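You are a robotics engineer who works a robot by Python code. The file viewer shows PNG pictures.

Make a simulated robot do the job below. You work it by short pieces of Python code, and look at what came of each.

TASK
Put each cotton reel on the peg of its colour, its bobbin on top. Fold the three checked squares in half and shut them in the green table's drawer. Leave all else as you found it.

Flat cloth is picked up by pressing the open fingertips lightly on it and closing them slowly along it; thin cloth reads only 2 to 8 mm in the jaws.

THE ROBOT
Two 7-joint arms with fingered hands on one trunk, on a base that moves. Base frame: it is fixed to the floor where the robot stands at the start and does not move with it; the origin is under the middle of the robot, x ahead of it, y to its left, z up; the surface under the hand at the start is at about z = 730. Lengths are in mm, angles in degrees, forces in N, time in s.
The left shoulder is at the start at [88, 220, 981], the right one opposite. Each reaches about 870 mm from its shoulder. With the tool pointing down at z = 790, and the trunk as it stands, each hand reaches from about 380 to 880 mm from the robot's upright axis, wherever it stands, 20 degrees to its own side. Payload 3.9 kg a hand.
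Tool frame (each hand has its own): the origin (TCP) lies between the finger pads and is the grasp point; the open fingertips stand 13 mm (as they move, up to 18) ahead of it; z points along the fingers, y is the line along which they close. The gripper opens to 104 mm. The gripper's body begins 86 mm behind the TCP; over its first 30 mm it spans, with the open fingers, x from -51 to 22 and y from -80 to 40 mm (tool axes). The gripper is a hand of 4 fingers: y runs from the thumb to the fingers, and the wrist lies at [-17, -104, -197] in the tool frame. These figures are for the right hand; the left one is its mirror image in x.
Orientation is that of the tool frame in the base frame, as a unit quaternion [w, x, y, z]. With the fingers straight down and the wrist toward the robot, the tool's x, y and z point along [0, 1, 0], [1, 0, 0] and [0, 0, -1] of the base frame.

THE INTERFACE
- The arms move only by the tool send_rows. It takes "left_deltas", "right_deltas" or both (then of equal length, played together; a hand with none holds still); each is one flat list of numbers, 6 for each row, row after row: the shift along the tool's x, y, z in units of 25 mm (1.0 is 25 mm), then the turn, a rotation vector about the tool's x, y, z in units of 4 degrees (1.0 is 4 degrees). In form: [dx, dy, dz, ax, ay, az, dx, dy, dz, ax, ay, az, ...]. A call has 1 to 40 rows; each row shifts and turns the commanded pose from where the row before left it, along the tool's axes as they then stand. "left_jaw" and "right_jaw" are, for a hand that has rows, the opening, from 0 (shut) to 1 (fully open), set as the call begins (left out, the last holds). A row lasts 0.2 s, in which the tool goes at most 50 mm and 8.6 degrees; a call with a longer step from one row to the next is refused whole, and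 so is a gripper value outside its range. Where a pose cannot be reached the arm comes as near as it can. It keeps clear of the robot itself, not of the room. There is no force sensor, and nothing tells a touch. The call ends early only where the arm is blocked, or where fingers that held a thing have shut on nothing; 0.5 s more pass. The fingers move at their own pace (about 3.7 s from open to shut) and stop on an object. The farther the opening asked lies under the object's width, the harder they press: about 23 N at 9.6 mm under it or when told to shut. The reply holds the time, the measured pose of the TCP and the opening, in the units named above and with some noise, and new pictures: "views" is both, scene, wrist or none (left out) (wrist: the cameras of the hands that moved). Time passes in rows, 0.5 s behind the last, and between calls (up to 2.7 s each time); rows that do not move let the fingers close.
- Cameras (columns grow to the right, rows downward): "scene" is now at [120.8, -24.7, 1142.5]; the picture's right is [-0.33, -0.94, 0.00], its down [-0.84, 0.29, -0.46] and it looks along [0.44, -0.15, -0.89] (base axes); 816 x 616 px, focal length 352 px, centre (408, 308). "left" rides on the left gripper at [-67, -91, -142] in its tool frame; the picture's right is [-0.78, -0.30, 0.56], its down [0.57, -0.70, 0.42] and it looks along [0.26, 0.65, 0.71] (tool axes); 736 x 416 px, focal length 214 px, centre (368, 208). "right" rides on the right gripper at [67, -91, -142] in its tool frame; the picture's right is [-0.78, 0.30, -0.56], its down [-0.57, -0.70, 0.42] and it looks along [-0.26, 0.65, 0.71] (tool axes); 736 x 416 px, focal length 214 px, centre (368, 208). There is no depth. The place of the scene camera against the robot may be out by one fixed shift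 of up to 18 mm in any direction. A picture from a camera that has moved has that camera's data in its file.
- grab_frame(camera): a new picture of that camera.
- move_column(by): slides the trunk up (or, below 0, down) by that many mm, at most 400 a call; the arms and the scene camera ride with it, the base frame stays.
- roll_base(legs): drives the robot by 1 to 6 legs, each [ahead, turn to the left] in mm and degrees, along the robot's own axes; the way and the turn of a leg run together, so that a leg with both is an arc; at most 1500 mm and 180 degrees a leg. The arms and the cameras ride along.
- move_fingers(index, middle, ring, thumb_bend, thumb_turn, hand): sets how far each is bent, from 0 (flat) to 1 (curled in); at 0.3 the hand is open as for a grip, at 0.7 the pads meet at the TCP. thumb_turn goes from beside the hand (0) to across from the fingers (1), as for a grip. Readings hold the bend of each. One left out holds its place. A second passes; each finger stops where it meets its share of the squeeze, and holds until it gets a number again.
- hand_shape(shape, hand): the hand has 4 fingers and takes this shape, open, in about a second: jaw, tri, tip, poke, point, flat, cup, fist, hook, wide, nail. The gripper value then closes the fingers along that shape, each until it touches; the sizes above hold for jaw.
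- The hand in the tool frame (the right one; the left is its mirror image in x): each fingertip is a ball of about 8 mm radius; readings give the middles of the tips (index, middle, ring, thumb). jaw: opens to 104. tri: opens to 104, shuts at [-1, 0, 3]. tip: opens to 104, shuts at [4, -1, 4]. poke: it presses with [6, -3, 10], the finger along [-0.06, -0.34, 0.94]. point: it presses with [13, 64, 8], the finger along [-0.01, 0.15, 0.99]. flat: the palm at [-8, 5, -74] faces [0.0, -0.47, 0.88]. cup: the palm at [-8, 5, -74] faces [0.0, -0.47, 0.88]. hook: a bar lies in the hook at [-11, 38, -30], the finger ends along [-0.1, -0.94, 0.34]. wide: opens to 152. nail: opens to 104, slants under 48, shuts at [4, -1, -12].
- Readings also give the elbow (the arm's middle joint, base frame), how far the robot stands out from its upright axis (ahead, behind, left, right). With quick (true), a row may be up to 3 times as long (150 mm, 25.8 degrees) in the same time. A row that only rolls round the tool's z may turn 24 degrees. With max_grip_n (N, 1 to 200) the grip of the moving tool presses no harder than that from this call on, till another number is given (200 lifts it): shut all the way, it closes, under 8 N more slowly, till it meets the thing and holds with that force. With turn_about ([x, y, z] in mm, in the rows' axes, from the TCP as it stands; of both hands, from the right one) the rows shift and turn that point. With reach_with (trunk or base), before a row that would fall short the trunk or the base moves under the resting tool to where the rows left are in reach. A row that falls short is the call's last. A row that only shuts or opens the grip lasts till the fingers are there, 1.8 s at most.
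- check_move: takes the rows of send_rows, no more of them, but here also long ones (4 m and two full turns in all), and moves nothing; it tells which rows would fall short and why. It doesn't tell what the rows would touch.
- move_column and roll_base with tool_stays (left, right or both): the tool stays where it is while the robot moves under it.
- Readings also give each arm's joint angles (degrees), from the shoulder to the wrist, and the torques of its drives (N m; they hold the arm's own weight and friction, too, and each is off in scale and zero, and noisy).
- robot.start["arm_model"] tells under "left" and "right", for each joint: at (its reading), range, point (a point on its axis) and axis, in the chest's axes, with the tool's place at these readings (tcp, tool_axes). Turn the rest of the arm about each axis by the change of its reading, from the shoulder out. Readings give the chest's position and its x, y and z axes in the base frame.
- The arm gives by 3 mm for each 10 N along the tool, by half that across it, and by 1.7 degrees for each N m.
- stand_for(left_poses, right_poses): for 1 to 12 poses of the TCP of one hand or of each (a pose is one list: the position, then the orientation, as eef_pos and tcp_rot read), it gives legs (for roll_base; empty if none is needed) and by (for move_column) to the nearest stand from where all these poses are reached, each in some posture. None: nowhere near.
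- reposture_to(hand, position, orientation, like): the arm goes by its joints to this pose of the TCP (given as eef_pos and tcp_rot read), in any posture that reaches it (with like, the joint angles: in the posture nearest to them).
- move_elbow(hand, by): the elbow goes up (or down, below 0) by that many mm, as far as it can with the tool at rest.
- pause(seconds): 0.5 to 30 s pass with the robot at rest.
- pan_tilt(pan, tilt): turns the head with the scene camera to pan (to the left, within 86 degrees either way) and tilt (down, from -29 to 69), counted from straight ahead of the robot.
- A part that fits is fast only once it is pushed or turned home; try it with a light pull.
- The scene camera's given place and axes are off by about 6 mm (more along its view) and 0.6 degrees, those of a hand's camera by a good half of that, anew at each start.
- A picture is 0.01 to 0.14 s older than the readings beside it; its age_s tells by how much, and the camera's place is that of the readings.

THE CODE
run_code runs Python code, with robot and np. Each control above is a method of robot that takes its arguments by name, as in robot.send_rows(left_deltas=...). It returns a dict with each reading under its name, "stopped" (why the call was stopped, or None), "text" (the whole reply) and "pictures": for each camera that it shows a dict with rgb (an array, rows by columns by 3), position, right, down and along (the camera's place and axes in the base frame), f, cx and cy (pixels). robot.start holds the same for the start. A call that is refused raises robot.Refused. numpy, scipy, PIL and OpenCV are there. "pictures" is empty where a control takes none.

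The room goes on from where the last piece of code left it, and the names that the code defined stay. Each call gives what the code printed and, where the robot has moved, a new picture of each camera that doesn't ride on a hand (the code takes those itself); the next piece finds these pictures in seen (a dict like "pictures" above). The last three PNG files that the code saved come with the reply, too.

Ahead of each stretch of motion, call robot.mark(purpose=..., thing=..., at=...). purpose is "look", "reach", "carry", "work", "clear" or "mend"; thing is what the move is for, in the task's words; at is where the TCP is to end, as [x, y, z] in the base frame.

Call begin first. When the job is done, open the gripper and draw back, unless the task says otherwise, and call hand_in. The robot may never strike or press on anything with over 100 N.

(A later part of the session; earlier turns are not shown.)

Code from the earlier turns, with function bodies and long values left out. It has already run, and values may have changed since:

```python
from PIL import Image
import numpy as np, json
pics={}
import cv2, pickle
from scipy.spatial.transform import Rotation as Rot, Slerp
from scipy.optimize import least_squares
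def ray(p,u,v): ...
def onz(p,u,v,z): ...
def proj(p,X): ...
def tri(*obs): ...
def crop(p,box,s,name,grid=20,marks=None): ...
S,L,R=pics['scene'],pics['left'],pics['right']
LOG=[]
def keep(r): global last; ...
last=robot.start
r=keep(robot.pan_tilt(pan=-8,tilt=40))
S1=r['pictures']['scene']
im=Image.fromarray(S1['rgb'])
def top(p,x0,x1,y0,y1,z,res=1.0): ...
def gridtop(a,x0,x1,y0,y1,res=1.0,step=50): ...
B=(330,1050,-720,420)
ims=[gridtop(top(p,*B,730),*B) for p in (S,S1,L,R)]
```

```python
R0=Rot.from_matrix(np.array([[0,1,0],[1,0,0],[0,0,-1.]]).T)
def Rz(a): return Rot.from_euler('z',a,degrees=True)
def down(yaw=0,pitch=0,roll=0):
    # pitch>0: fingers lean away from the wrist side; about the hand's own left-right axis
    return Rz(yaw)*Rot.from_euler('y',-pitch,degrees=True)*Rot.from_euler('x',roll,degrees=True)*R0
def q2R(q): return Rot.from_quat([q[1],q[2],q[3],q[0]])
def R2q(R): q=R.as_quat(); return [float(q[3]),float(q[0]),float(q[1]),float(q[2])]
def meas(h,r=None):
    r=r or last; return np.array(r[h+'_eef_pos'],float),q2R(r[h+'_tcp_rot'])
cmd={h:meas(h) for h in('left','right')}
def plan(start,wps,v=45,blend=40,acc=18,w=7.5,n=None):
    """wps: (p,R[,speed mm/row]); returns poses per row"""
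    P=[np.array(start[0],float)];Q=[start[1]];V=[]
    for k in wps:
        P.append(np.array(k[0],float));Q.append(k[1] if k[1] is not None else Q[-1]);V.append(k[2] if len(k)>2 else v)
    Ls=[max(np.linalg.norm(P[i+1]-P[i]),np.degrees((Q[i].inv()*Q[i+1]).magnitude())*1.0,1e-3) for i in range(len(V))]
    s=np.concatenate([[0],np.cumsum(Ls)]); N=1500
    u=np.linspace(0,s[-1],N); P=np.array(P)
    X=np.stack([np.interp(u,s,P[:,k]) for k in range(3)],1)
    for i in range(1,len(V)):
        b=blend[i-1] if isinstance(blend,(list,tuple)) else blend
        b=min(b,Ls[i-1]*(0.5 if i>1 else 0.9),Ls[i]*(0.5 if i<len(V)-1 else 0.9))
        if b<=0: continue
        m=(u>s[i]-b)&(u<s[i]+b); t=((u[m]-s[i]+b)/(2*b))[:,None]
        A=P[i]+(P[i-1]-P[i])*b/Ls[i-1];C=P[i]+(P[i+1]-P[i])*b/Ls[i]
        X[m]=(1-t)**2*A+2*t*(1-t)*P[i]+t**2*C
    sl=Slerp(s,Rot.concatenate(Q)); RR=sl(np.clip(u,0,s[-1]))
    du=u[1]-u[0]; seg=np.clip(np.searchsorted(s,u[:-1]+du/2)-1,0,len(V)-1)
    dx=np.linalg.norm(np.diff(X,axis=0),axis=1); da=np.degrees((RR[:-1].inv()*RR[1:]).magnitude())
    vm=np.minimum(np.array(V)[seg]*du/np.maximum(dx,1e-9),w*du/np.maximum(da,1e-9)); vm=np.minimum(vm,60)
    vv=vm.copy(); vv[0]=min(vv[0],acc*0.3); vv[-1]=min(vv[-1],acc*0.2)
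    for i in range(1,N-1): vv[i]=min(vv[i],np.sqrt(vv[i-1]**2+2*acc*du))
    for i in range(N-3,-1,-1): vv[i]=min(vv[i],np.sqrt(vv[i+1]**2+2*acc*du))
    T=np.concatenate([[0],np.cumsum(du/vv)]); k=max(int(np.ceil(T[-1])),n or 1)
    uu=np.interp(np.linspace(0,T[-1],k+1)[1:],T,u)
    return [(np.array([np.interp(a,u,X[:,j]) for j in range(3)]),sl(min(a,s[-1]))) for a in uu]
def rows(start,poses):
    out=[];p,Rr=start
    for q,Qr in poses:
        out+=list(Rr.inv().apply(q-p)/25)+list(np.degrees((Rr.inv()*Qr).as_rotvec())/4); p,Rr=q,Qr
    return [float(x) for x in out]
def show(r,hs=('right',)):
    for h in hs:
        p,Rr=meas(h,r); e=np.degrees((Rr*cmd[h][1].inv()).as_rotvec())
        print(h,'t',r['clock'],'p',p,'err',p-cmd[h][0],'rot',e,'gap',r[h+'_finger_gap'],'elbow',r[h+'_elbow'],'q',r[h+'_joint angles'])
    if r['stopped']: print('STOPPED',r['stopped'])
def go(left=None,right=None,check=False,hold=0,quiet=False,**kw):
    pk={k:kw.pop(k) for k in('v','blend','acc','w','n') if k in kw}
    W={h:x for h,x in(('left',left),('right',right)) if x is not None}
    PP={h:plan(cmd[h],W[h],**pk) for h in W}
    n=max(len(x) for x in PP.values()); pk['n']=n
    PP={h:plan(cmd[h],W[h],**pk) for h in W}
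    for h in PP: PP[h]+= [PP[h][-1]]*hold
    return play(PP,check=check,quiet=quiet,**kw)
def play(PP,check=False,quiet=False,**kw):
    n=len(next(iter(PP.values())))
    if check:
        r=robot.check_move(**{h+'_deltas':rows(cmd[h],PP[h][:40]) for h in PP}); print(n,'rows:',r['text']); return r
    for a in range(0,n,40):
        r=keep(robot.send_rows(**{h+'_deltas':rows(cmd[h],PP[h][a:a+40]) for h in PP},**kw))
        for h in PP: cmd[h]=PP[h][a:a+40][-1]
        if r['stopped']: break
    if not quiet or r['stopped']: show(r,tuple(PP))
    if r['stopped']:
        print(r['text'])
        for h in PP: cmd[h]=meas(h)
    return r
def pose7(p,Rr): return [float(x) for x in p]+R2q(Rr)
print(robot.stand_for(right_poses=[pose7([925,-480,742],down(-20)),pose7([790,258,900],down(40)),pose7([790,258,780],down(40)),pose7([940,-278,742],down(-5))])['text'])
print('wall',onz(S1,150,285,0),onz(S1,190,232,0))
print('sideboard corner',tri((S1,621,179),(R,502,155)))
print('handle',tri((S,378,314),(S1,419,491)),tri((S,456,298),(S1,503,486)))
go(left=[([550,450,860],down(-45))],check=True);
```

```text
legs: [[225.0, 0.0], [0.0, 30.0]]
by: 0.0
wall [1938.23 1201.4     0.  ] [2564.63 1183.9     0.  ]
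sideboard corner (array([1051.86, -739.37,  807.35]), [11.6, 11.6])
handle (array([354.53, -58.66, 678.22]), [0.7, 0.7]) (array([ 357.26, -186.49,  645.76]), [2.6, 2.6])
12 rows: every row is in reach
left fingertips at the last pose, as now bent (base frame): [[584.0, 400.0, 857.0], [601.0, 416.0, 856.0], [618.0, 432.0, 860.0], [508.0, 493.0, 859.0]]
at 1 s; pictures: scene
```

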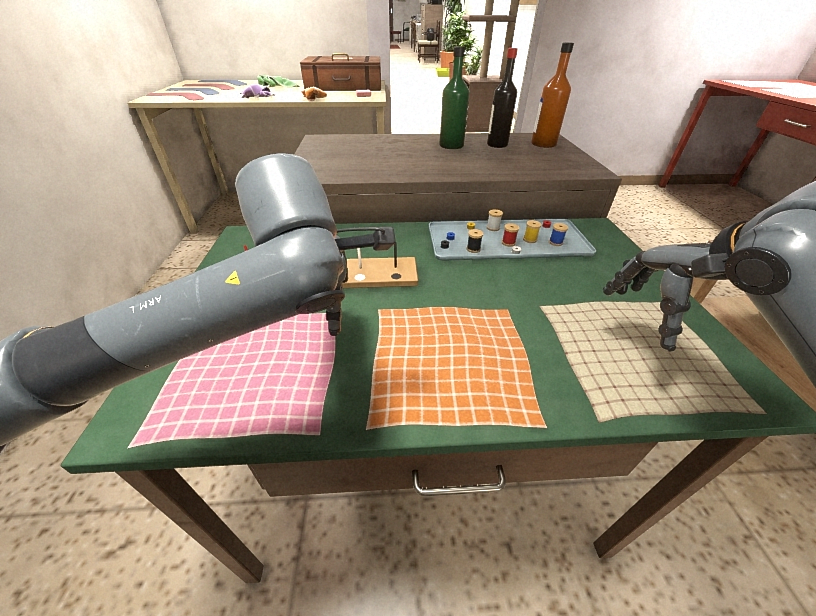

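```python
AM=robot.start['arm_model']
def fk(h,q,pts=False):
    m=AM[h]; Rm=np.eye(3); t=np.zeros(3); out=[]
    for i in range(7):
        a=np.array(m['axis'][i]);a=a/np.linalg.norm(a);c=np.array(m['point'][i])
        out.append(Rm@c+t)
        Ri=Rot.from_rotvec(a*np.radians(q[i]-m['at'][i])).as_matrix()
        t=t+Rm@(c-Ri@c); Rm=Rm@Ri
    p=Rm@np.array(m['tcp'])+t; Rt=Rot.from_matrix(Rm@np.array(m['tool_axes']).T)
    return (p,Rt,out) if pts else (p,Rt)
def ik(h,p,Rt,base=(0,0,0,970.7),q0=None,wq=0.01):
    m=AM[h]; q0=np.array(q0 if q0 is not None else m['at'],float); rg=np.array(m['range'])
    pc=Rz(-base[2]).apply(np.array(p,float)-[base[0],base[1],base[3]]); Rc=Rz(-base[2])*Rt
    def f(q):
        a,b=fk(h,q); return np.concatenate([a-pc,np.degrees((b*Rc.inv()).as_rotvec())*3,wq*(q-q0)])
    s=least_squares(f,np.clip(q0,rg[:,0]+3,rg[:,1]-3),bounds=(rg[:,0]+2,rg[:,1]-2))
    el=Rz(base[2]).apply(fk(h,s.x,True)[2][3])+[base[0],base[1],base[3]]
    return s.x,np.linalg.norm(s.fun[:6]),el
robot.mark(purpose="clear",thing="left hand out of the way of the pegs",at=[550,450,880])
r=go(left=[([550,450,880],down(-45))])
L2=robot.grab_frame(camera='left')['pictures']['left']; S2=robot.grab_frame(camera='scene')['pictures']['scene']
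Image.fromarray(L2['rgb']).resize((1472,832),Image.LANCZOS).save('a.png')
for base in [(180,0,0,970.7),(180,0,0,1030),(200,0,0,1000),(170,0,15,1000),(150,0,20,1000),(180,0,10,1000)]:
    print(base)
    for p,y in [([925,-480,742],-20),([790,258,900],35),([790,258,780],35),([940,-278,742],-5)]:
        q,e,el=ik('right',p,down(y),base,q0=[60,30,-10,60,40,-70,40]); print('  ',p,q.round(0),round(e,1),el.round(0))
```

```text
left t 4.1 p [550.1 449.7 880.1] err [ 0.1 -0.3  0.1] rot [-0.04  0.11 -0.08] gap 103.7 elbow [159.0, 501.0, 956.1] q [25.5, 81.9, 0.4, 91.2, 104.9, -83.8, -32.2]
(180, 0, 0, 970.7)
   [925, -480, 742] [ 50.  44. -16.  54.  34. -67.  22.] 0.0 [ 486. -380.  874.]
   [790, 258, 900] [ 87.  -9. -37.  54.  38. -81.  31.] 0.0 [522. -75. 959.]
   [790, 258, 780] [ 73. -10. -45.  57.  30. -73.  33.] 0.0 [512. -88. 890.]
   [940, -278, 742] [ 50.  33. -24.  69.  31. -73.  27.] 0.0 [ 500. -333.  847.]
(180, 0, 0, 1030)
   [925, -480, 742] [ 48.  41. -18.  50.  33. -60.  22.] 0.0 [ 483. -371.  916.]
   [790, 258, 900] [ 80. -10. -41.  57.  34. -78.  32.] 0.0 [519. -83. 981.]
   [790, 258, 780] [ 68. -12. -48.  54.  27. -67.  33.] 0.0 [501. -88. 925.]
   [940, -278, 742] [ 47.  31. -25.  65.  29. -66.  27.] 0.0 [ 491. -327.  887.]
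(200, 0, 0, 1000)
   [925, -480, 742] [ 43.  44. -14.  61.  33. -67.  24.] 0.0 [ 483. -391.  878.]
   [790, 258, 900] [ 81.  -8. -41.  63.  35. -83.  35.] 0.0 [543. -88. 957.]
   [790, 258, 780] [ 68.  -9. -49.  62.  28. -73.  36.] 0.0 [ 526. -100.  895.]
   [940, -278, 742] [ 44.  34. -24.  75.  29. -72.  29.] 0.0 [ 500. -344.  854.]
(170, 0, 15, 1000)
   [925, -480, 742] [ 26.  55.   3.  65.  36. -67.  22.] 0.0 [ 486. -381.  873.]
   [790, 258, 900] [ 70.  10. -37.  77.  33. -89.  37.] 0.0 [572. -88. 927.]
   [790, 258, 780] [ 58.   9. -43.  77.  26. -79.  38.] 0.0 [ 550. -105.  867.]
   [940, -278, 742] [ 30.  46.  -8.  81.  31. -73.  28.] 0.0 [ 501. -340.  845.]
(150, 0, 20, 1000)
   [925, -480, 742] [ 24.  58.   7.  61.  37. -66.  20.] 0.0 [ 488. -367.  880.]
   [790, 258, 900] [ 68.  16. -34.  79.  33. -90.  36.] 0.0 [569. -83. 922.]
   [790, 258, 780] [ 56.  14. -39.  79.  26. -79.  37.] 0.0 [ 547. -101.  863.]
   [940, -278, 742] [ 26.  49.  -3.  79.  32. -72.  26.] 0.0 [ 499. -329.  848.]
(180, 0, 10, 1000)
   [925, -480, 742] [ 32.  52.  -4.  65.  35. -67.  23.] 0.0 [ 484. -387.  874.]
   [790, 258, 900] [ 74.   4. -39.  72.  34. -87.  36.] 0.0 [564. -89. 937.]
   [790, 258, 780] [ 62.   3. -45.  72.  26. -77.  37.] 0.0 [ 543. -104.  876.]
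   [940, -278, 742] [ 35.  43. -14.  79.  31. -73.  29.] 0.0 [ 501. -343.  848.]
at 4 s; pictures: scene, a.png
```

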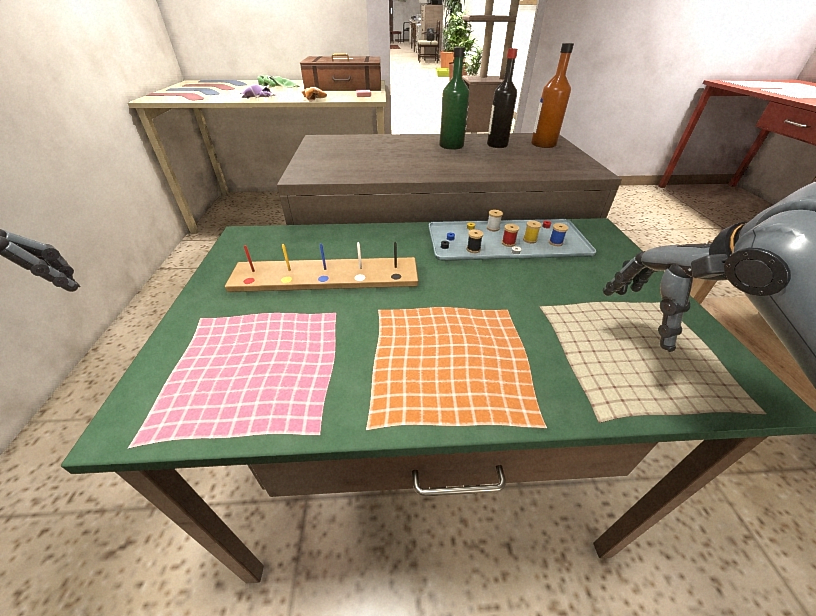

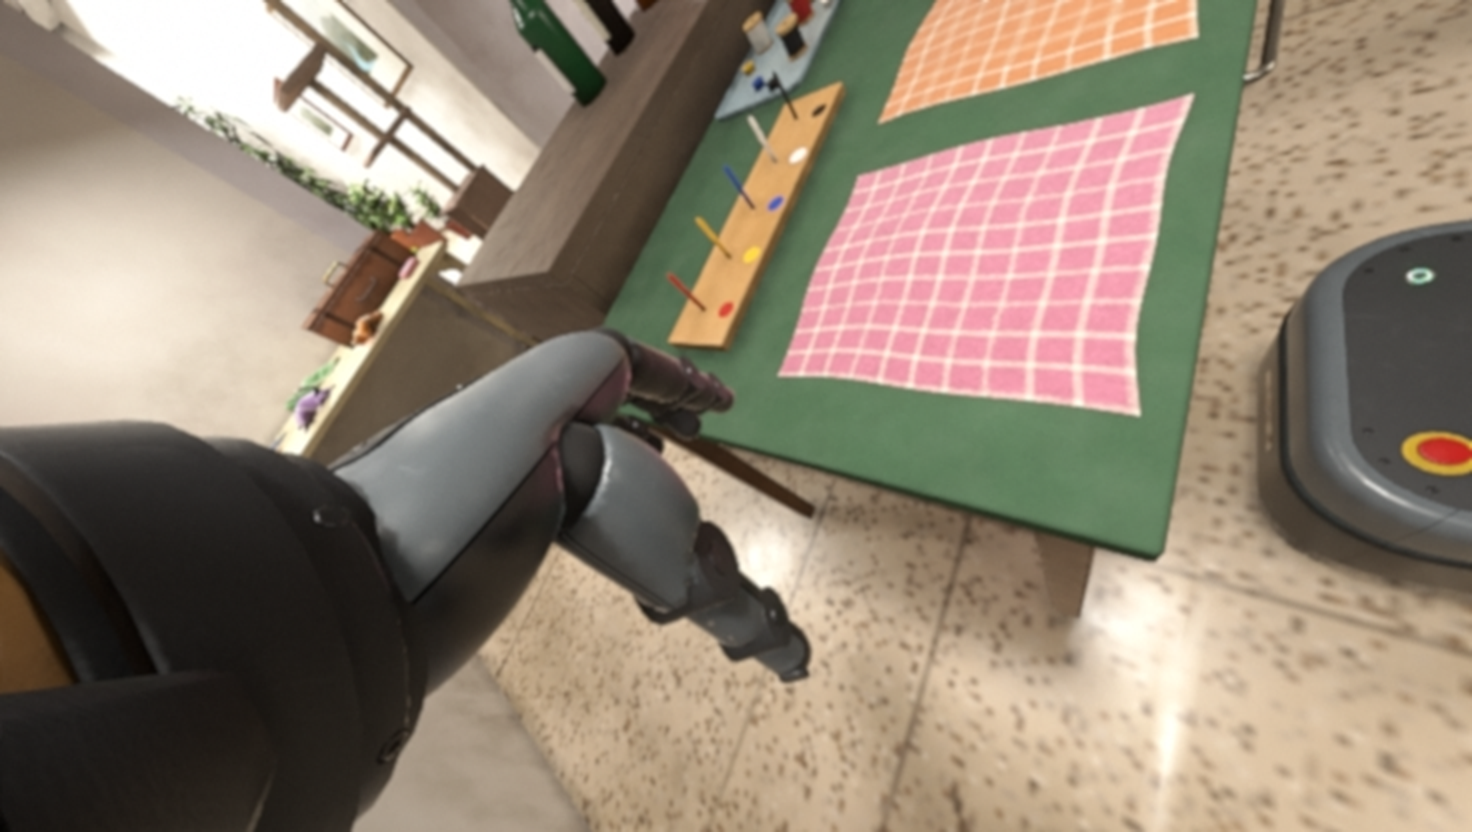

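```python
print('left pic right edge at z 650,700:',[onz(L2,736,v,z).round(0) for z in (650,720) for v in (50,110)])
robot.mark(purpose="reach",thing="cotton reels on the tray",at=[702,-293,882])
r=keep(robot.move_column(by=50))
r=keep(robot.roll_base(legs=[[160,10]]))
print(r['text'])
for h in cmd: cmd[h]=meas(h)
def snap(*cs):
    out=[]
    for c in cs:
        p=dict(robot.grab_frame(camera=c)['pictures'][c]); p['cam']=c; p['state']=last; LOG.append(p); p['id']=len(LOG)-1; out.append(p)
    return out if len(out)>1 else out[0]
S3,L3,R3=snap('scene','left','right')
def save2(p,name,s=2): Image.fromarray(p['rgb']).resize((int(p['rgb'].shape[1]*s),int(p['rgb'].shape[0]*s)),Image.LANCZOS).save(name)
save2(R3,'a.png'); save2(L3,'b.png')
```

```text
left pic right edge at z 650,700: [array([275.,  49., 650.]), array([282., 147., 650.]), array([306., 128., 720.]), array([311., 207., 720.])]
clock: 7.2
left_eef_pos: [617.1, 554.4, 930.1]
left_tcp_rot: [0.001, 0.887, 0.463, 0.0]
left_finger_gap: 103.7
left_shape: jaw
left_bend: [0.3, 0.3, 0.3, 0.3, 0.98]
left_fingertips: [[-11.5, 59.1, 2.5], [10.6, 59.7, 3.8], [35.4, 60.3, -0.4], [-0.5, -60.1, 0.9]]
left_joint angles: [25.5, 82.3, 0.2, 91.1, 105.4, -83.6, -32.4]
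left_joint torques: [12.48, 15.66, 7.07, 2.68, -0.27, 0.75, 0.07]
left_elbow: [223.1, 536.1, 1007.0]
right_eef_pos: [694.8, -290.8, 882.5]
right_tcp_rot: [-0.004, 0.641, 0.768, -0.001]
right_finger_gap: 103.7
right_shape: jaw
right_bend: [0.3, 0.3, 0.3, 0.3, 0.98]
right_fingertips: [[12.1, 59.6, 3.0], [-11.0, 59.9, 4.3], [-35.1, 60.1, 0.3], [0.3, -60.0, 1.6]]
right_joint angles: [-1.2, 58.1, 21.8, 131.5, 58.7, -92.0, 24.4]
right_joint torques: [10.11, 13.0, 5.24, 4.36, -1.09, 0.86, -0.03]
right_elbow: [331.8, -437.1, 875.9]
trunk travel left (down, up): [-473.0, 467.0]
robot x, y, heading: [158.1, 15.2, 10.4]
stands out: [630.0, 240.0, 580.0, 550.0]
chest position: [155.8, 13.6, 1019.6]
chest axes: [[0.9841, 0.1776, 0.0004], [-0.1776, 0.9841, 0.0002], [-0.0004, -0.0002, 1.0]]
head pan, tilt: [-8.0, 40.1]
at 7 s; pictures: scene, a.png, b.png
```

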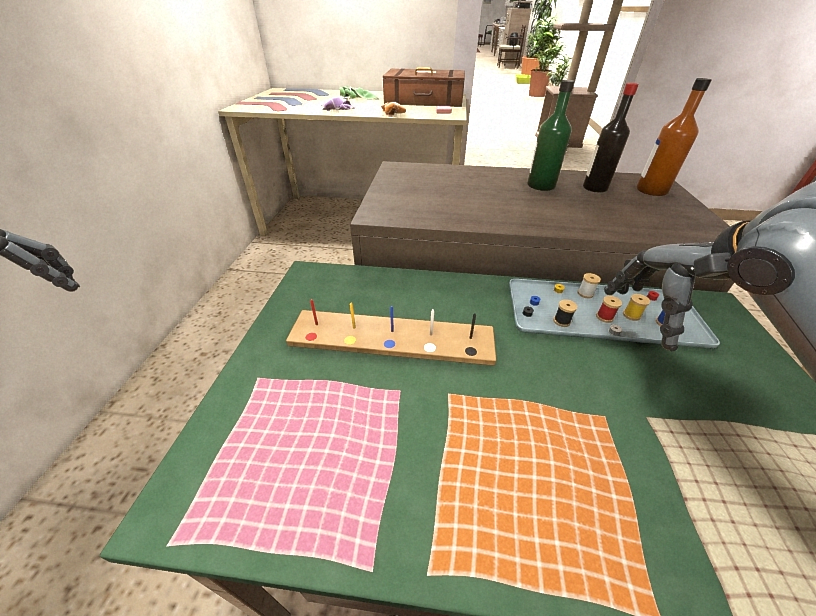

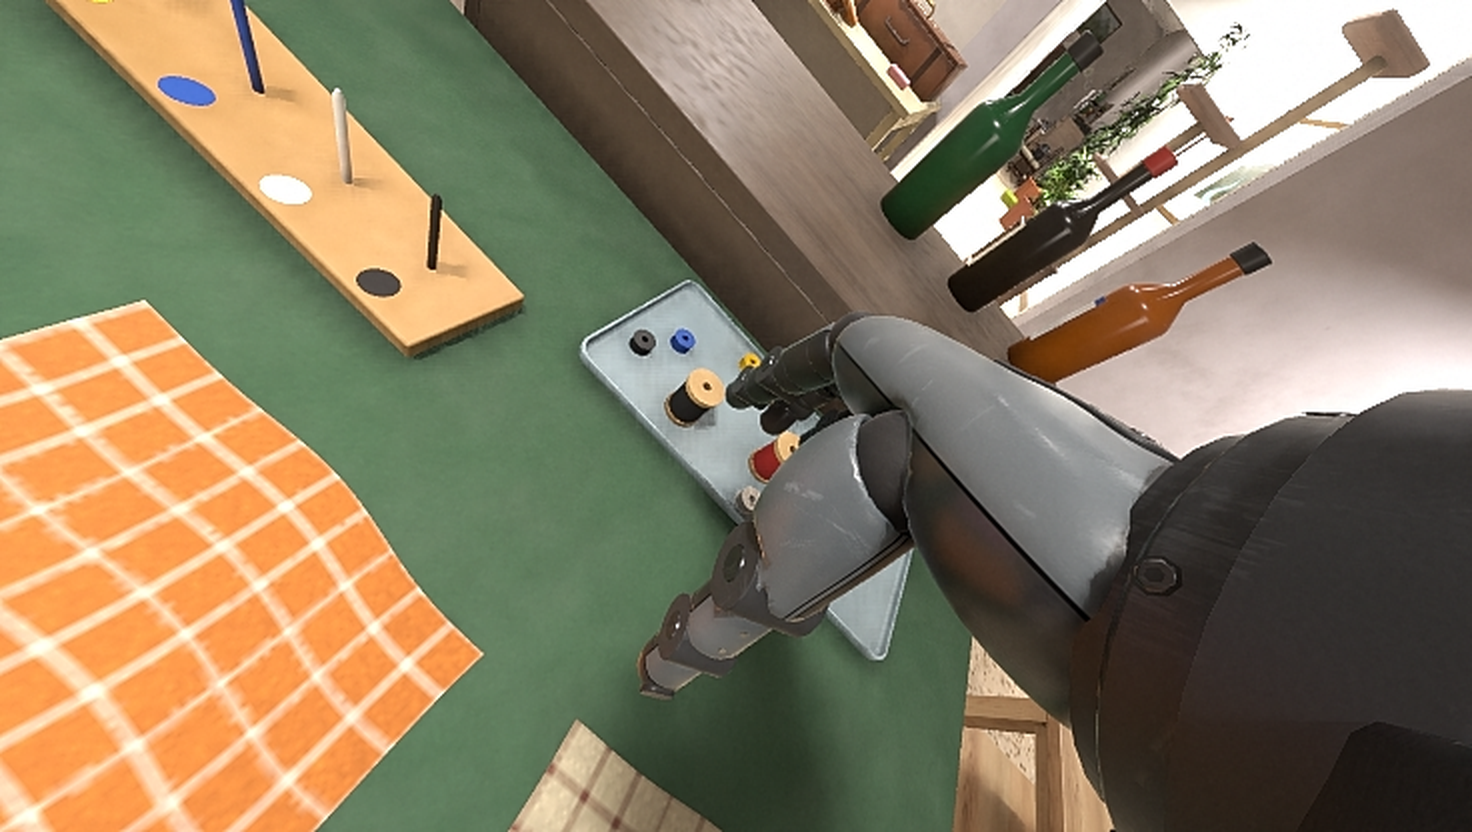

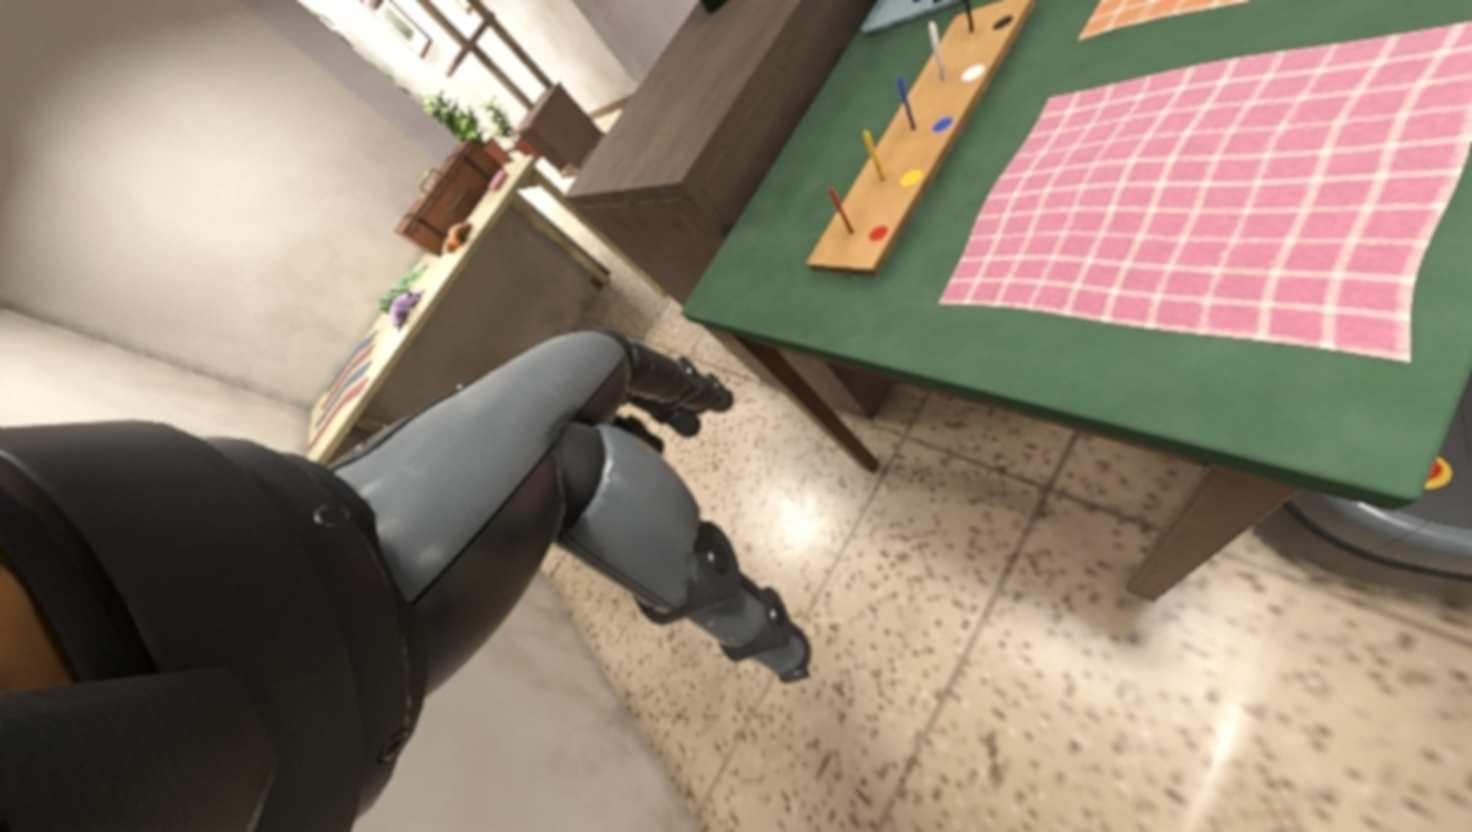

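```python
def reg(p,cam,state,stand):
    p=dict(p); p['cam']=cam; p['state']=state; p['stand']=stand; LOG.append(p); p['id']=len(LOG)-1; return p
for p in (S3,L3,R3): p['stand']=1
st0=dict(robot.start); st2=dict(st0); st2['left_joint angles']=[25.5,81.9,0.4,91.2,104.9,-83.8,-32.2]
S=reg(S,'scene',st0,0); L=reg(L,'left',st0,0); R=reg(R,'right',st0,0); S2=reg(S2,'scene',st2,0); L2=reg(L2,'left',st2,0)
STAND=1
def snap(*cs):
    out=[reg(robot.grab_frame(camera=c)['pictures'][c],c,last,STAND) for c in cs]
    return out if len(out)>1 else out[0]
# joint-offset jacobian in base frame
def jac(p):
    if 'J' in p: return p['J']
    h=p['cam']; st=p['state']; q=np.array(st[h+'_joint angles'],float); C=np.array(st['chest axes']).T
    a0,b0=fk(h,q); J=np.zeros((6,7)); 
    camc=C.T@(np.array(p['position'])-np.array(st['chest position']))
    for i in range(7):
        d=q.copy(); d[i]+=0.1; a,b=fk(h,d); w=(b*b0.inv()).as_rotvec()*10
        J[:3,i]=C@((a-a0)*10+np.cross(w,camc-a0)); J[3:,i]=C@np.degrees(w)
    p['J']=J; return J
CAL={'scene':np.zeros(8),'left':np.zeros(8),'right':np.zeros(8),'sshift':np.zeros(3),'jleft':np.zeros(7),'jright':np.zeros(7),'stand0':np.zeros(4)}
SIG={'scene':[5,5,7,.6,.6,.6,.3,.3],'left':[3,3,4,.35,.35,.35,.3,.3],'right':[3,3,4,.35,.35,.35,.3,.3],'sshift':[10]*3,'jleft':[.25]*7,'jright':[.25]*7}
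def cor(p,C=None,own=True):
    C=C or CAL; cam=p['cam']; M=np.array([p['right'],p['down'],p['along']]).T; pos=np.array(p['position'],float)
    c=C[cam]; pos=pos+M@c[:3]; M=M@Rot.from_rotvec(np.radians(c[3:6])).as_matrix()
    if cam=='scene': pos=pos+np.array(p['state']['chest axes']).T@C['sshift']
    else:
        d=jac(p)@C['j'+cam]; pos=pos+d[:3]; M=Rot.from_rotvec(np.radians(d[3:])).as_matrix()@M
    k='pic%d'%p['id']
    if own and k in C: pos=pos+C[k][:3]; M=Rot.from_rotvec(np.radians(C[k][3:])).as_matrix()@M
    k='stand%d'%p['stand']
    if k in C:
        s=C[k]; Z=Rz(s[3]).as_matrix(); o=np.array(p['state']['chest position']); pos=Z@(pos-o)+o+s[:3]; M=Z@M
    return dict(rgb=p['rgb'],position=pos,right=M[:,0],down=M[:,1],along=M[:,2],f=p['f']*(1+c[6]/100),cx=p['cx'],cy=p['cy'])
OBS={}  # name -> {picid:(u,v,sigma)}
PTS={}
def ob(name,p,u,v,s=0.7): OBS.setdefault(name,{})[p['id']]=(float(u),float(v),s)
def BA(verbose=True):
    from scipy.sparse import lil_matrix
    names=[n for n in OBS if len(OBS[n])>=2]
    ids=sorted({i for n in names for i in OBS[n]})
    for i in ids: CAL.setdefault('pic%d'%i,np.zeros(6))
    CAL.setdefault('ztab',np.zeros(1))
    for n in names:
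        if n not in PTS: PTS[n]=tri(*[(cor(LOG[i]),o[0],o[1]) for i,o in OBS[n].items()])[0]
    keys=list(CAL); off=np.cumsum([0]+[len(CAL[k]) for k in keys]); nc=off[-1]
    sig=np.concatenate([SIG[k] if k in SIG else ([.35]*3+[.06]*3 if k.startswith('pic') else [10.] if k=='ztab' else [2.5,2.5,1,.25]) for k in keys])
    per={i:(np.array([j for j,n in enumerate(names) if i in OBS[n]]),np.array([OBS[n][i] for n in names if i in OBS[n]])) for i in ids}
    cl=np.array([j for j,n in enumerate(names) if n.startswith('cl')],int)
    xc=np.concatenate([CAL[k] for k in keys]); X=np.array([PTS[n] for n in names]); iz=off[keys.index('ztab')]
    def unp(x): return {k:x[off[j]:off[j+1]] for j,k in enumerate(keys)}
    for it in range(5):
        C=unp(xc); N=nc+X.size; H=np.zeros((N,N)); g=np.zeros(N); rms={}
        for i in ids:
            js,o=per[i]; p=LOG[i]; pc=cor(p,C); e0=proj(pc,X[js]); res=(e0-o[:,:2])/o[:,2:]
            rn=np.linalg.norm(res,axis=1); w=1/np.sqrt(1+(rn/2)**2) if it>0 else np.ones(len(rn)); rms[i]=(len(rn),round(float(np.median(np.linalg.norm(e0-o[:,:2],axis=1))),2))
            ks=[p['cam'],'pic%d'%i,'sshift' if p['cam']=='scene' else 'j'+p['cam']]+(['stand%d'%p['stand']] if 'stand%d'%p['stand'] in C else [])
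            cols=[c for k in ks for c in range(off[keys.index(k)],off[keys.index(k)+1])]
            J=np.zeros((len(js),2,len(cols)+3*len(js)))
            for a,c in enumerate(cols):
                x=xc.copy(); x[c]+=1e-3; J[:,:,a]=(proj(cor(p,unp(x)),X[js])-e0)/1e-3
            for a in range(3):
                d=np.zeros(3); d[a]=1e-2; J[np.arange(len(js)),:,len(cols)+3*np.arange(len(js))+a]=(proj(pc,X[js]+d)-e0)/1e-2
            J=(J*(w/o[:,2])[:,None,None]).reshape(2*len(js),-1); rr=(res*w[:,None]).ravel()
            idx=np.array(cols+[nc+3*j+a for j in js for a in range(3)]); H[np.ix_(idx,idx)]+=J.T@J; g[idx]+=J.T@rr
        H[np.arange(nc),np.arange(nc)]+=1/sig**2; g[:nc]+=xc/sig**2
        for j in cl:
            a=nc+3*j+2; e=X[j,2]-731-xc[iz]; W=1/0.8**2; H[a,a]+=W;H[iz,iz]+=W;H[a,iz]-=W;H[iz,a]-=W; g[a]+=W*e; g[iz]-=W*e
        d=np.linalg.solve(H+1e-6*np.eye(N),-g); xc=xc+d[:nc]; X=X+d[nc:].reshape(-1,3)
    CAL.update(unp(xc)); PTS.update(zip(names,X))
    if verbose:
        print({k:v for k,v in CAL.items() if not k.startswith('pic')}); print(rms)
def clk(name,*a,s=1.0):
    for p,u,v in a: ob(name,p,u,v,s)
clk('cl_o_fr',(S,450,127.5),(L,640.5,70.5),(R,286.5,143.5),(S2,508.5,309.5),(S3,604.5,416),(R3,242,327))
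clk('cl_o_fl',(S,307.3,146.5),(L,424,193),(R,127,0.5),(S2,378.5,309.5),(S3,449,394),(R3,72.5,150),(L2,439.5,61.5),(L3,540,19.5))
clk('cl_b_fl',(S,482.5,119),(L,713,19.5),(R,325,170),(S2,540.5,306),(S3,647.5,417.5),(R3,289,360))
clk('cl_o_nr',(S,491.5,239),(R,33,301),(S2,547,428))
clk('cl_b_nl',(S,539.5,225.5),(R,159.5,348),(S2,599,421))
clk('cl_o_nl',(S,319,268),(S2,366.5,429.5),(S3,427.5,575),(L2,599,18))
clk('cl_p_nl',(S,75,325),(S2,128,448),(S3,167,546),(L2,570,207),(L3,705,180))
clk('cl_p_nr',(S,273,280),(S2,320.5,434.5),(S3,372.5,570),(L2,596.5,47.5))
clk('cl_p_fl',(L,273,290.5),(S2,199,318),(S3,257,378.5),(L2,389,187.5),(L3,470,151))
clk('cl_p_fr',(L,381,223),(S2,336,313),(S3,400,390.5),(L2,429,88),(L3,524,49))
clk('d_black',(S,320,103),(L,419,137),(R,211,8),(S2,396,276.5),(S3,471,351),(R3,189,141),(L2,410,55),(L3,502,11))
clk('d_white',(S,277.5,109.5),(L,381,165),(S2,360,277.5),(S3,430,347.5),(R3,143,95),(L2,399,78),(L3,486.5,36.5))
clk('d_blue',(S2,323,279),(S3,390,344),(R3,93,45.5),(L2,388,101.5),(L3,471,62))
clk('d_yellow',(S2,286,280),(S3,350,340),(L2,376,127.5),(L3,455.5,89))
clk('d_red',(S2,249,281),(S3,311,336.5),(L2,363,155),(L3,439,116.5))
clk('r_black',(S,406,34.5),(L,487,7),(R,351,68),(S2,476,232.6),(R3,353,193),s=0.7)
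clk('b_black',(S,371.5,53.5),(R,320.7,55.3),(S2,445,242.5),(R3,322.5,170),s=0.7)
clk('b_blue',(S,377.2,41.8),(R,337,59),(S2,451,234.3),(R3,343,170),s=0.7)
clk('b_yellow',(S,400,25.5),(R,366,75),(S2,471,224),s=0.7)
clk('r_white',(S,427.4,4),(R,392,82),(S2,496,212.4),s=0.7)
clk('r_red',(S,447.7,22),(R,388.7,98.7),(S2,512,226.6),s=0.7)
clk('r_yellow',(S,473.3,14.8),(R,409.2,115.5),(S2,534.2,223.4),s=0.7)
clk('r_blue',(S,503.8,15.3),(R,426.7,137.8),(S2,560.7,226.2),s=0.7)
clk('b_white',(S,455.2,52),(R,374.4,119.3),(S2,516.5,248.4),s=0.7)
clk('b_red',(S,489,13.5),(S2,547.3,222.3),s=0.7)
BA()
for n in PTS: print(n,PTS[n])
```

```text
{'scene': array([-1.13,  5.28, -2.67, -0.43,  0.05, -0.47,  0.09,  0.  ]), 'left': array([ 0.96, -0.19, -3.61, -0.1 ,  0.18,  0.06, -0.08,  0.  ]), 'right': array([ 0.29, -1.48,  2.59,  0.1 ,  0.24, -0.01, -0.02,  0.  ]), 'sshift': array([-7.09,  8.04, -5.78]), 'jleft': array([ 0.04, -0.13,  0.01,  0.17, -0.12,  0.06, -0.01]), 'jright': array([ 0.1 ,  0.07,  0.07,  0.02, -0.11,  0.07, -0.01]), 'stand0': array([-0.55,  0.12,  0.01, -0.01]), 'ztab': array([-2.37])}
{0: (13, 0.46), 1: (9, 0.37), 2: (9, 0.3), 3: (20, 0.19), 4: (8, 0.29), 5: (15, 0.17), 6: (25, 0.19), 7: (11, 0.29)}
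cl_o_fr [ 621.4  -267.71  728.43]
cl_o_fl [652.19 -20.67 728.58]
cl_b_fl [ 623.55 -332.99  728.44]
cl_o_nr [ 372.01 -232.77  728.92]
cl_b_nl [ 372.79 -311.37  728.63]
cl_o_nl [402.97  13.77 728.65]
cl_p_nl [417.34 324.37 728.37]
cl_p_nr [404.1   76.39 728.77]
cl_p_fl [667.84 308.25 729.05]
cl_p_fr [654.5   59.58 728.46]
d_black [734.34 -63.76 745.13]
d_white [740.61  10.74 744.16]
d_blue [745.33  85.66 744.47]
d_yellow [752.01 160.34 743.62]
d_red [757.96 234.99 743.41]
r_black [ 837.6  -259.23  777.01]
b_black [ 857.39 -194.32  744.78]
b_blue [ 893.46 -217.27  745.37]
b_yellow [ 940.03 -280.72  744.77]
r_white [ 931.28 -338.08  777.96]
r_red [ 854.67 -352.07  777.09]
r_yellow [ 859.91 -408.73  779.13]
r_blue [ 843.05 -468.09  777.1 ]
b_white [ 809.29 -353.21  745.16]
b_red [ 921.13 -478.54  747.31]
at 7 s; pictures: none, as the robot has not moved
```

```python
crop(R3,(100,0,240,150),8,'a.png',grid=10); crop(R3,(305,155,400,260),10,'b.png',grid=10); crop(S3,(295,290,495,365),7,'c.png',grid=10)
```

```text
at 7 s; pictures: a.png, b.png, c.png
```

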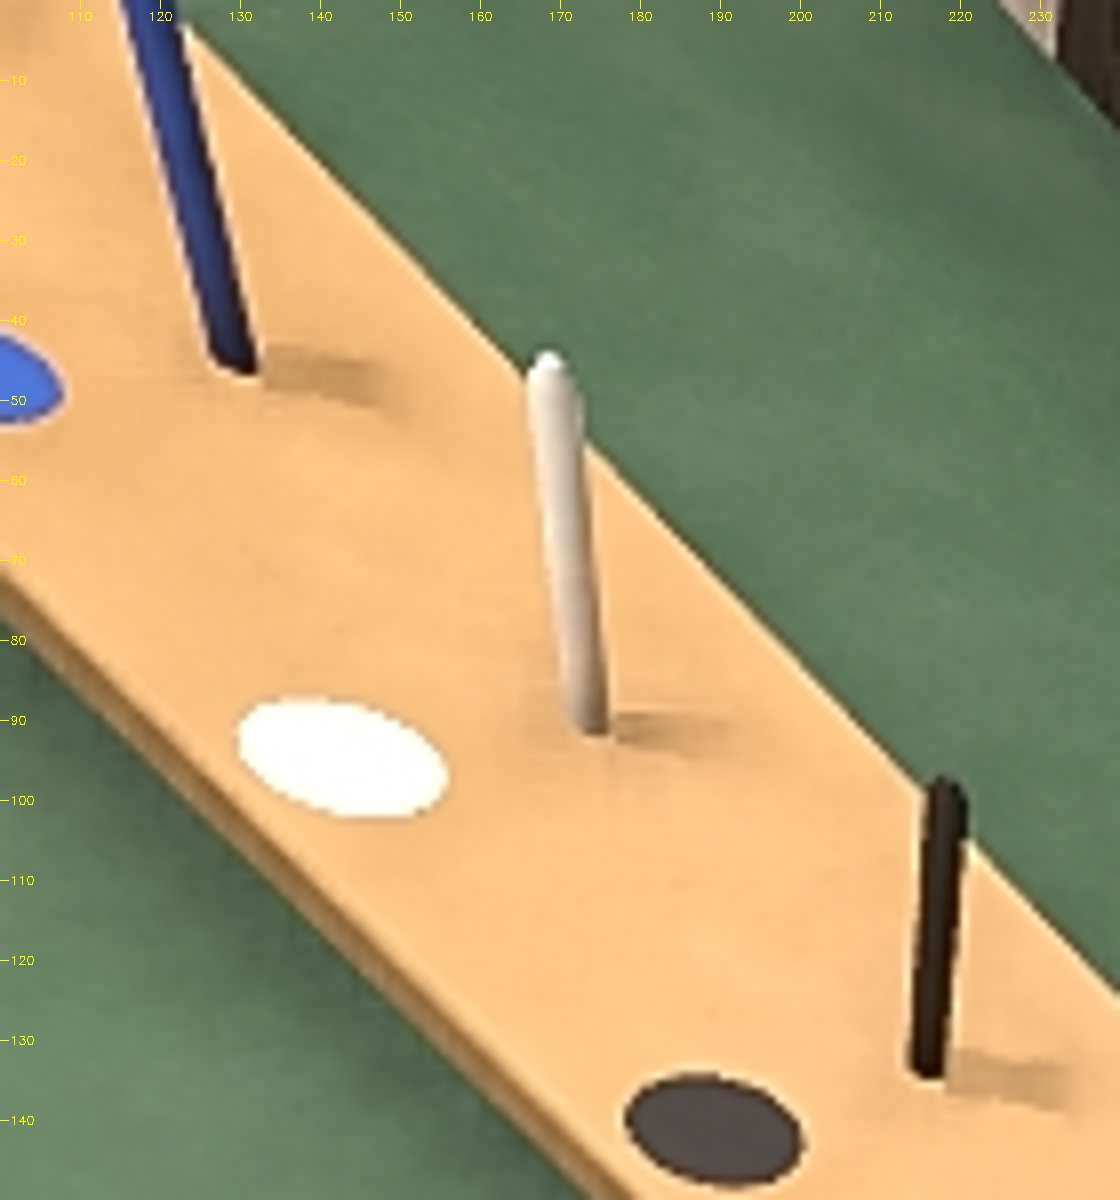

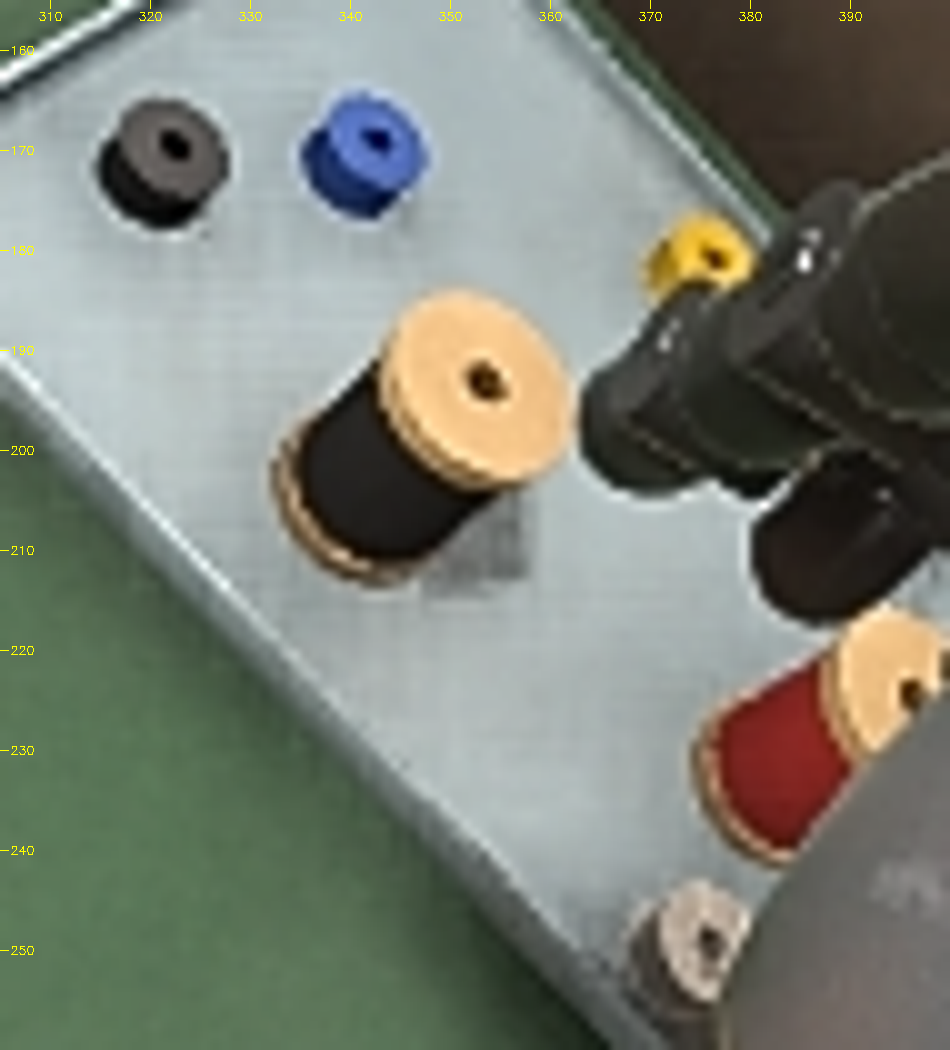

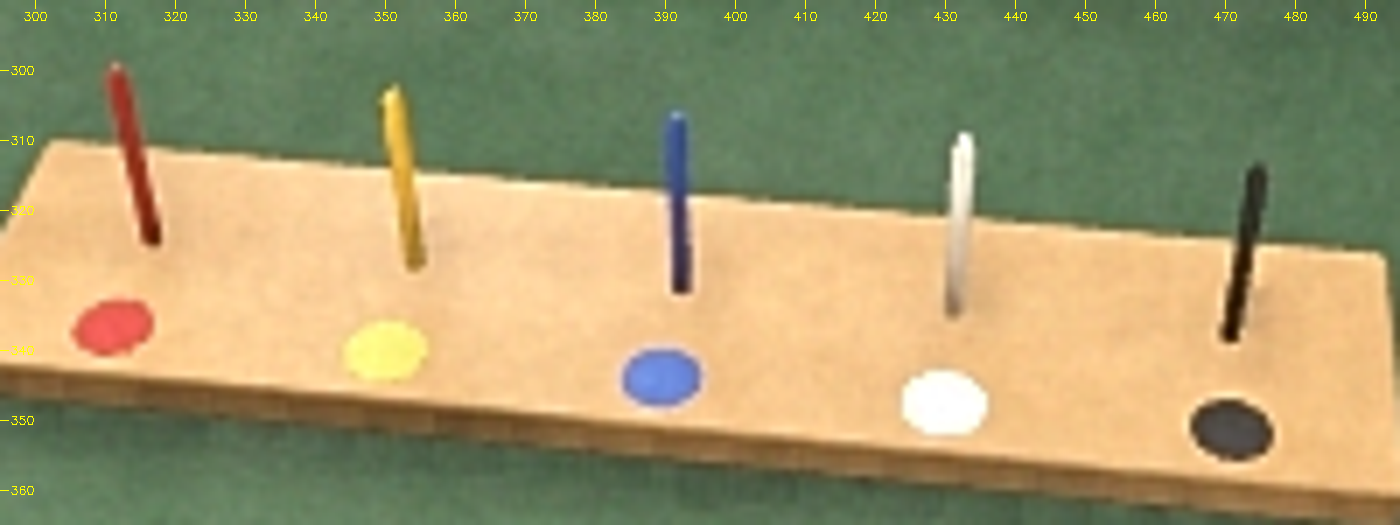

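```python
clk('pt_black',(R3,218.1,98.2),(S3,474.6,313.8),(L2,387,37),(S,309.8,55.3),s=0.8)
clk('pb_black',(R3,215.9,133.2),(S3,470.6,337.8),(L2,398,59),(S,317,92),s=0.8)
clk('pt_white',(R3,168.5,45.2),(S3,432.8,309.2),(L2,374.5,58),(L3,466,11),s=0.8)
clk('pb_white',(R3,173.9,90.3),(S3,431.2,334.3),(L2,387.5,80.5),(L3,471.5,40),s=0.8)
clk('pt_blue',(S3,391.7,306.2),(L2,363,83.3),(L3,449.5,38),s=0.8)
clk('pb_blue',(R3,129.2,45.2),(S3,392.3,331),(L2,376.5,104),(L3,456.5,64),s=0.8)
clk('pt_yellow',(S3,351.3,302.5),(L2,348.5,108.5),(L3,432.5,65),s=0.8)
clk('pb_yellow',(S3,354.3,327.7),(L2,365,129),(L3,441,90),s=0.8)
clk('pt_red',(S3,311.5,299.2),(L2,334,136.5),(L3,414.5,94),s=0.8)
clk('pb_red',(S3,316.8,324.3),(L2,352,155),(L3,425.5,116.5),s=0.8)
clk('r_black',(R3,353.4,193.1),s=0.5);clk('b_black',(R3,322.4,169.5),s=0.5);clk('b_blue',(R3,342.7,168.9),s=0.5);clk('b_yellow',(R3,376.4,180.7),s=0.5);clk('r_red',(R3,396.1,224.2),s=0.5);clk('b_white',(R3,375.9,249),s=0.5)
def blob(p,u,v,rad,dark=None):
    # centroid of the patch whose colour is that at (u,v)
    a=p['rgb'].astype(float); x0,y0=int(u)-rad,int(v)-rad
    if x0<0 or y0<0 or x0+2*rad+1>a.shape[1] or y0+2*rad+1>a.shape[0]: return None
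    w=a[y0:y0+2*rad+1,x0:x0+2*rad+1]; c=a[int(v),int(u)]
    d=np.linalg.norm(w-c,axis=2); return w,d,x0,y0
BA()
for n in PTS:
    if n[0] in 'prb': print(n,PTS[n])
def circ(c,r,Rm=None,n=48):
    t=np.linspace(0,2*np.pi,n,endpoint=False); X=np.stack([r*np.cos(t),r*np.sin(t),0*t],1)
    return np.array(c)+(X if Rm is None else Rm.apply(X))
def over(p,box,s,name,curves,grid=10,ret=False):
    im=Image.fromarray(p['rgb']).crop(box); a=np.array(im.resize((im.width*s,im.height*s),Image.BICUBIC)).copy()
    if grid:
        for x in range((box[0]//grid+1)*grid,box[2],grid):
            X=int((x-box[0])*s); cv2.line(a,(X,0),(X,8),(255,255,0),1); cv2.putText(a,str(x),(X-12,20),cv2.FONT_HERSHEY_SIMPLEX,0.35,(255,255,0),1)
        for y in range((box[1]//grid+1)*grid,box[3],grid):
            Y=int((y-box[1])*s); cv2.line(a,(0,Y),(8,Y),(255,255,0),1); cv2.putText(a,str(y),(10,Y+4),cv2.FONT_HERSHEY_SIMPLEX,0.35,(255,255,0),1)
    for cv_ in curves:
        for u,v in (proj(p,cv_).reshape(-1,2)-box[:2])*s-0.5: cv2.circle(a,(int(round(u*8)),int(round(v*8))),8,(255,0,255),-1,cv2.LINE_AA,3)
    if ret: return a
    Image.fromarray(a).save(name)
cv=[]
for n in('r_black','r_red'): cv+=[circ(PTS[n],15),circ(PTS[n]-[0,0,45],15),circ(PTS[n],3.2,n=12)]
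for n in('b_black','b_blue','b_yellow','b_white'): cv+=[circ(PTS[n],10,n=30),circ(PTS[n]-[0,0,12],10,n=30),circ(PTS[n],3.2,n=12)]
over(cor(R3),(305,155,400,260),10,'a.png',cv)
cv=[]
for c in('black','white','blue'):
    b=PTS['pb_'+c]; cv+=[circ(b+[0,0,z],2.5,n=16) for z in(0,20,40,55)]+[PTS['pt_'+c]]
over(cor(R3),(100,0,240,150),7,'b.png',cv)
```

```text
{'scene': array([-1.22,  5.07, -2.74, -0.41,  0.02, -0.47,  0.11,  0.  ]), 'left': array([ 0.93, -0.27, -3.69, -0.13,  0.19,  0.07, -0.08,  0.  ]), 'right': array([ 0.22, -1.57,  2.57,  0.07,  0.24,  0.02, -0.04,  0.  ]), 'sshift': array([-7.43,  7.87, -6.42]), 'jleft': array([ 0.04, -0.12,  0.  ,  0.18, -0.12,  0.07, -0.01]), 'jright': array([ 0.09,  0.06,  0.07,  0.  , -0.12,  0.07,  0.01]), 'stand0': array([-0.55,  0.01, -0.03,  0.02]), 'ztab': array([-2.67])}
{0: (23, 0.24), 1: (17, 0.29), 2: (17, 0.15), 3: (22, 0.22), 4: (8, 0.28), 5: (15, 0.2), 6: (25, 0.2), 7: (21, 0.28)}
r_black [ 838.65 -259.45  776.18]
b_black [ 858.65 -193.95  743.9 ]
b_blue [ 895.25 -216.7   744.38]
b_yellow [ 941.93 -280.7   743.6 ]
r_white [ 933.49 -338.19  776.75]
r_red [ 856.61 -351.67  775.86]
r_yellow [ 862.18 -409.15  777.8 ]
r_blue [ 845.79 -468.97  775.5 ]
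b_white [ 811.62 -353.46  743.65]
b_red [ 923.27 -478.86  746.07]
pt_black [769.46 -65.93 804.24]
pb_black [769.52 -66.01 743.98]
pt_white [774.4    8.32 806.94]
pb_white [774.94   8.5  744.29]
pt_blue [780.33  82.73 805.44]
pb_blue [780.04  83.37 744.48]
pt_yellow [785.99 157.3  806.88]
pb_yellow [787.01 157.78 742.85]
pt_red [792.19 232.28 806.47]
pb_red [792.42 232.86 743.12]
at 7 s; pictures: a.png, b.png
```

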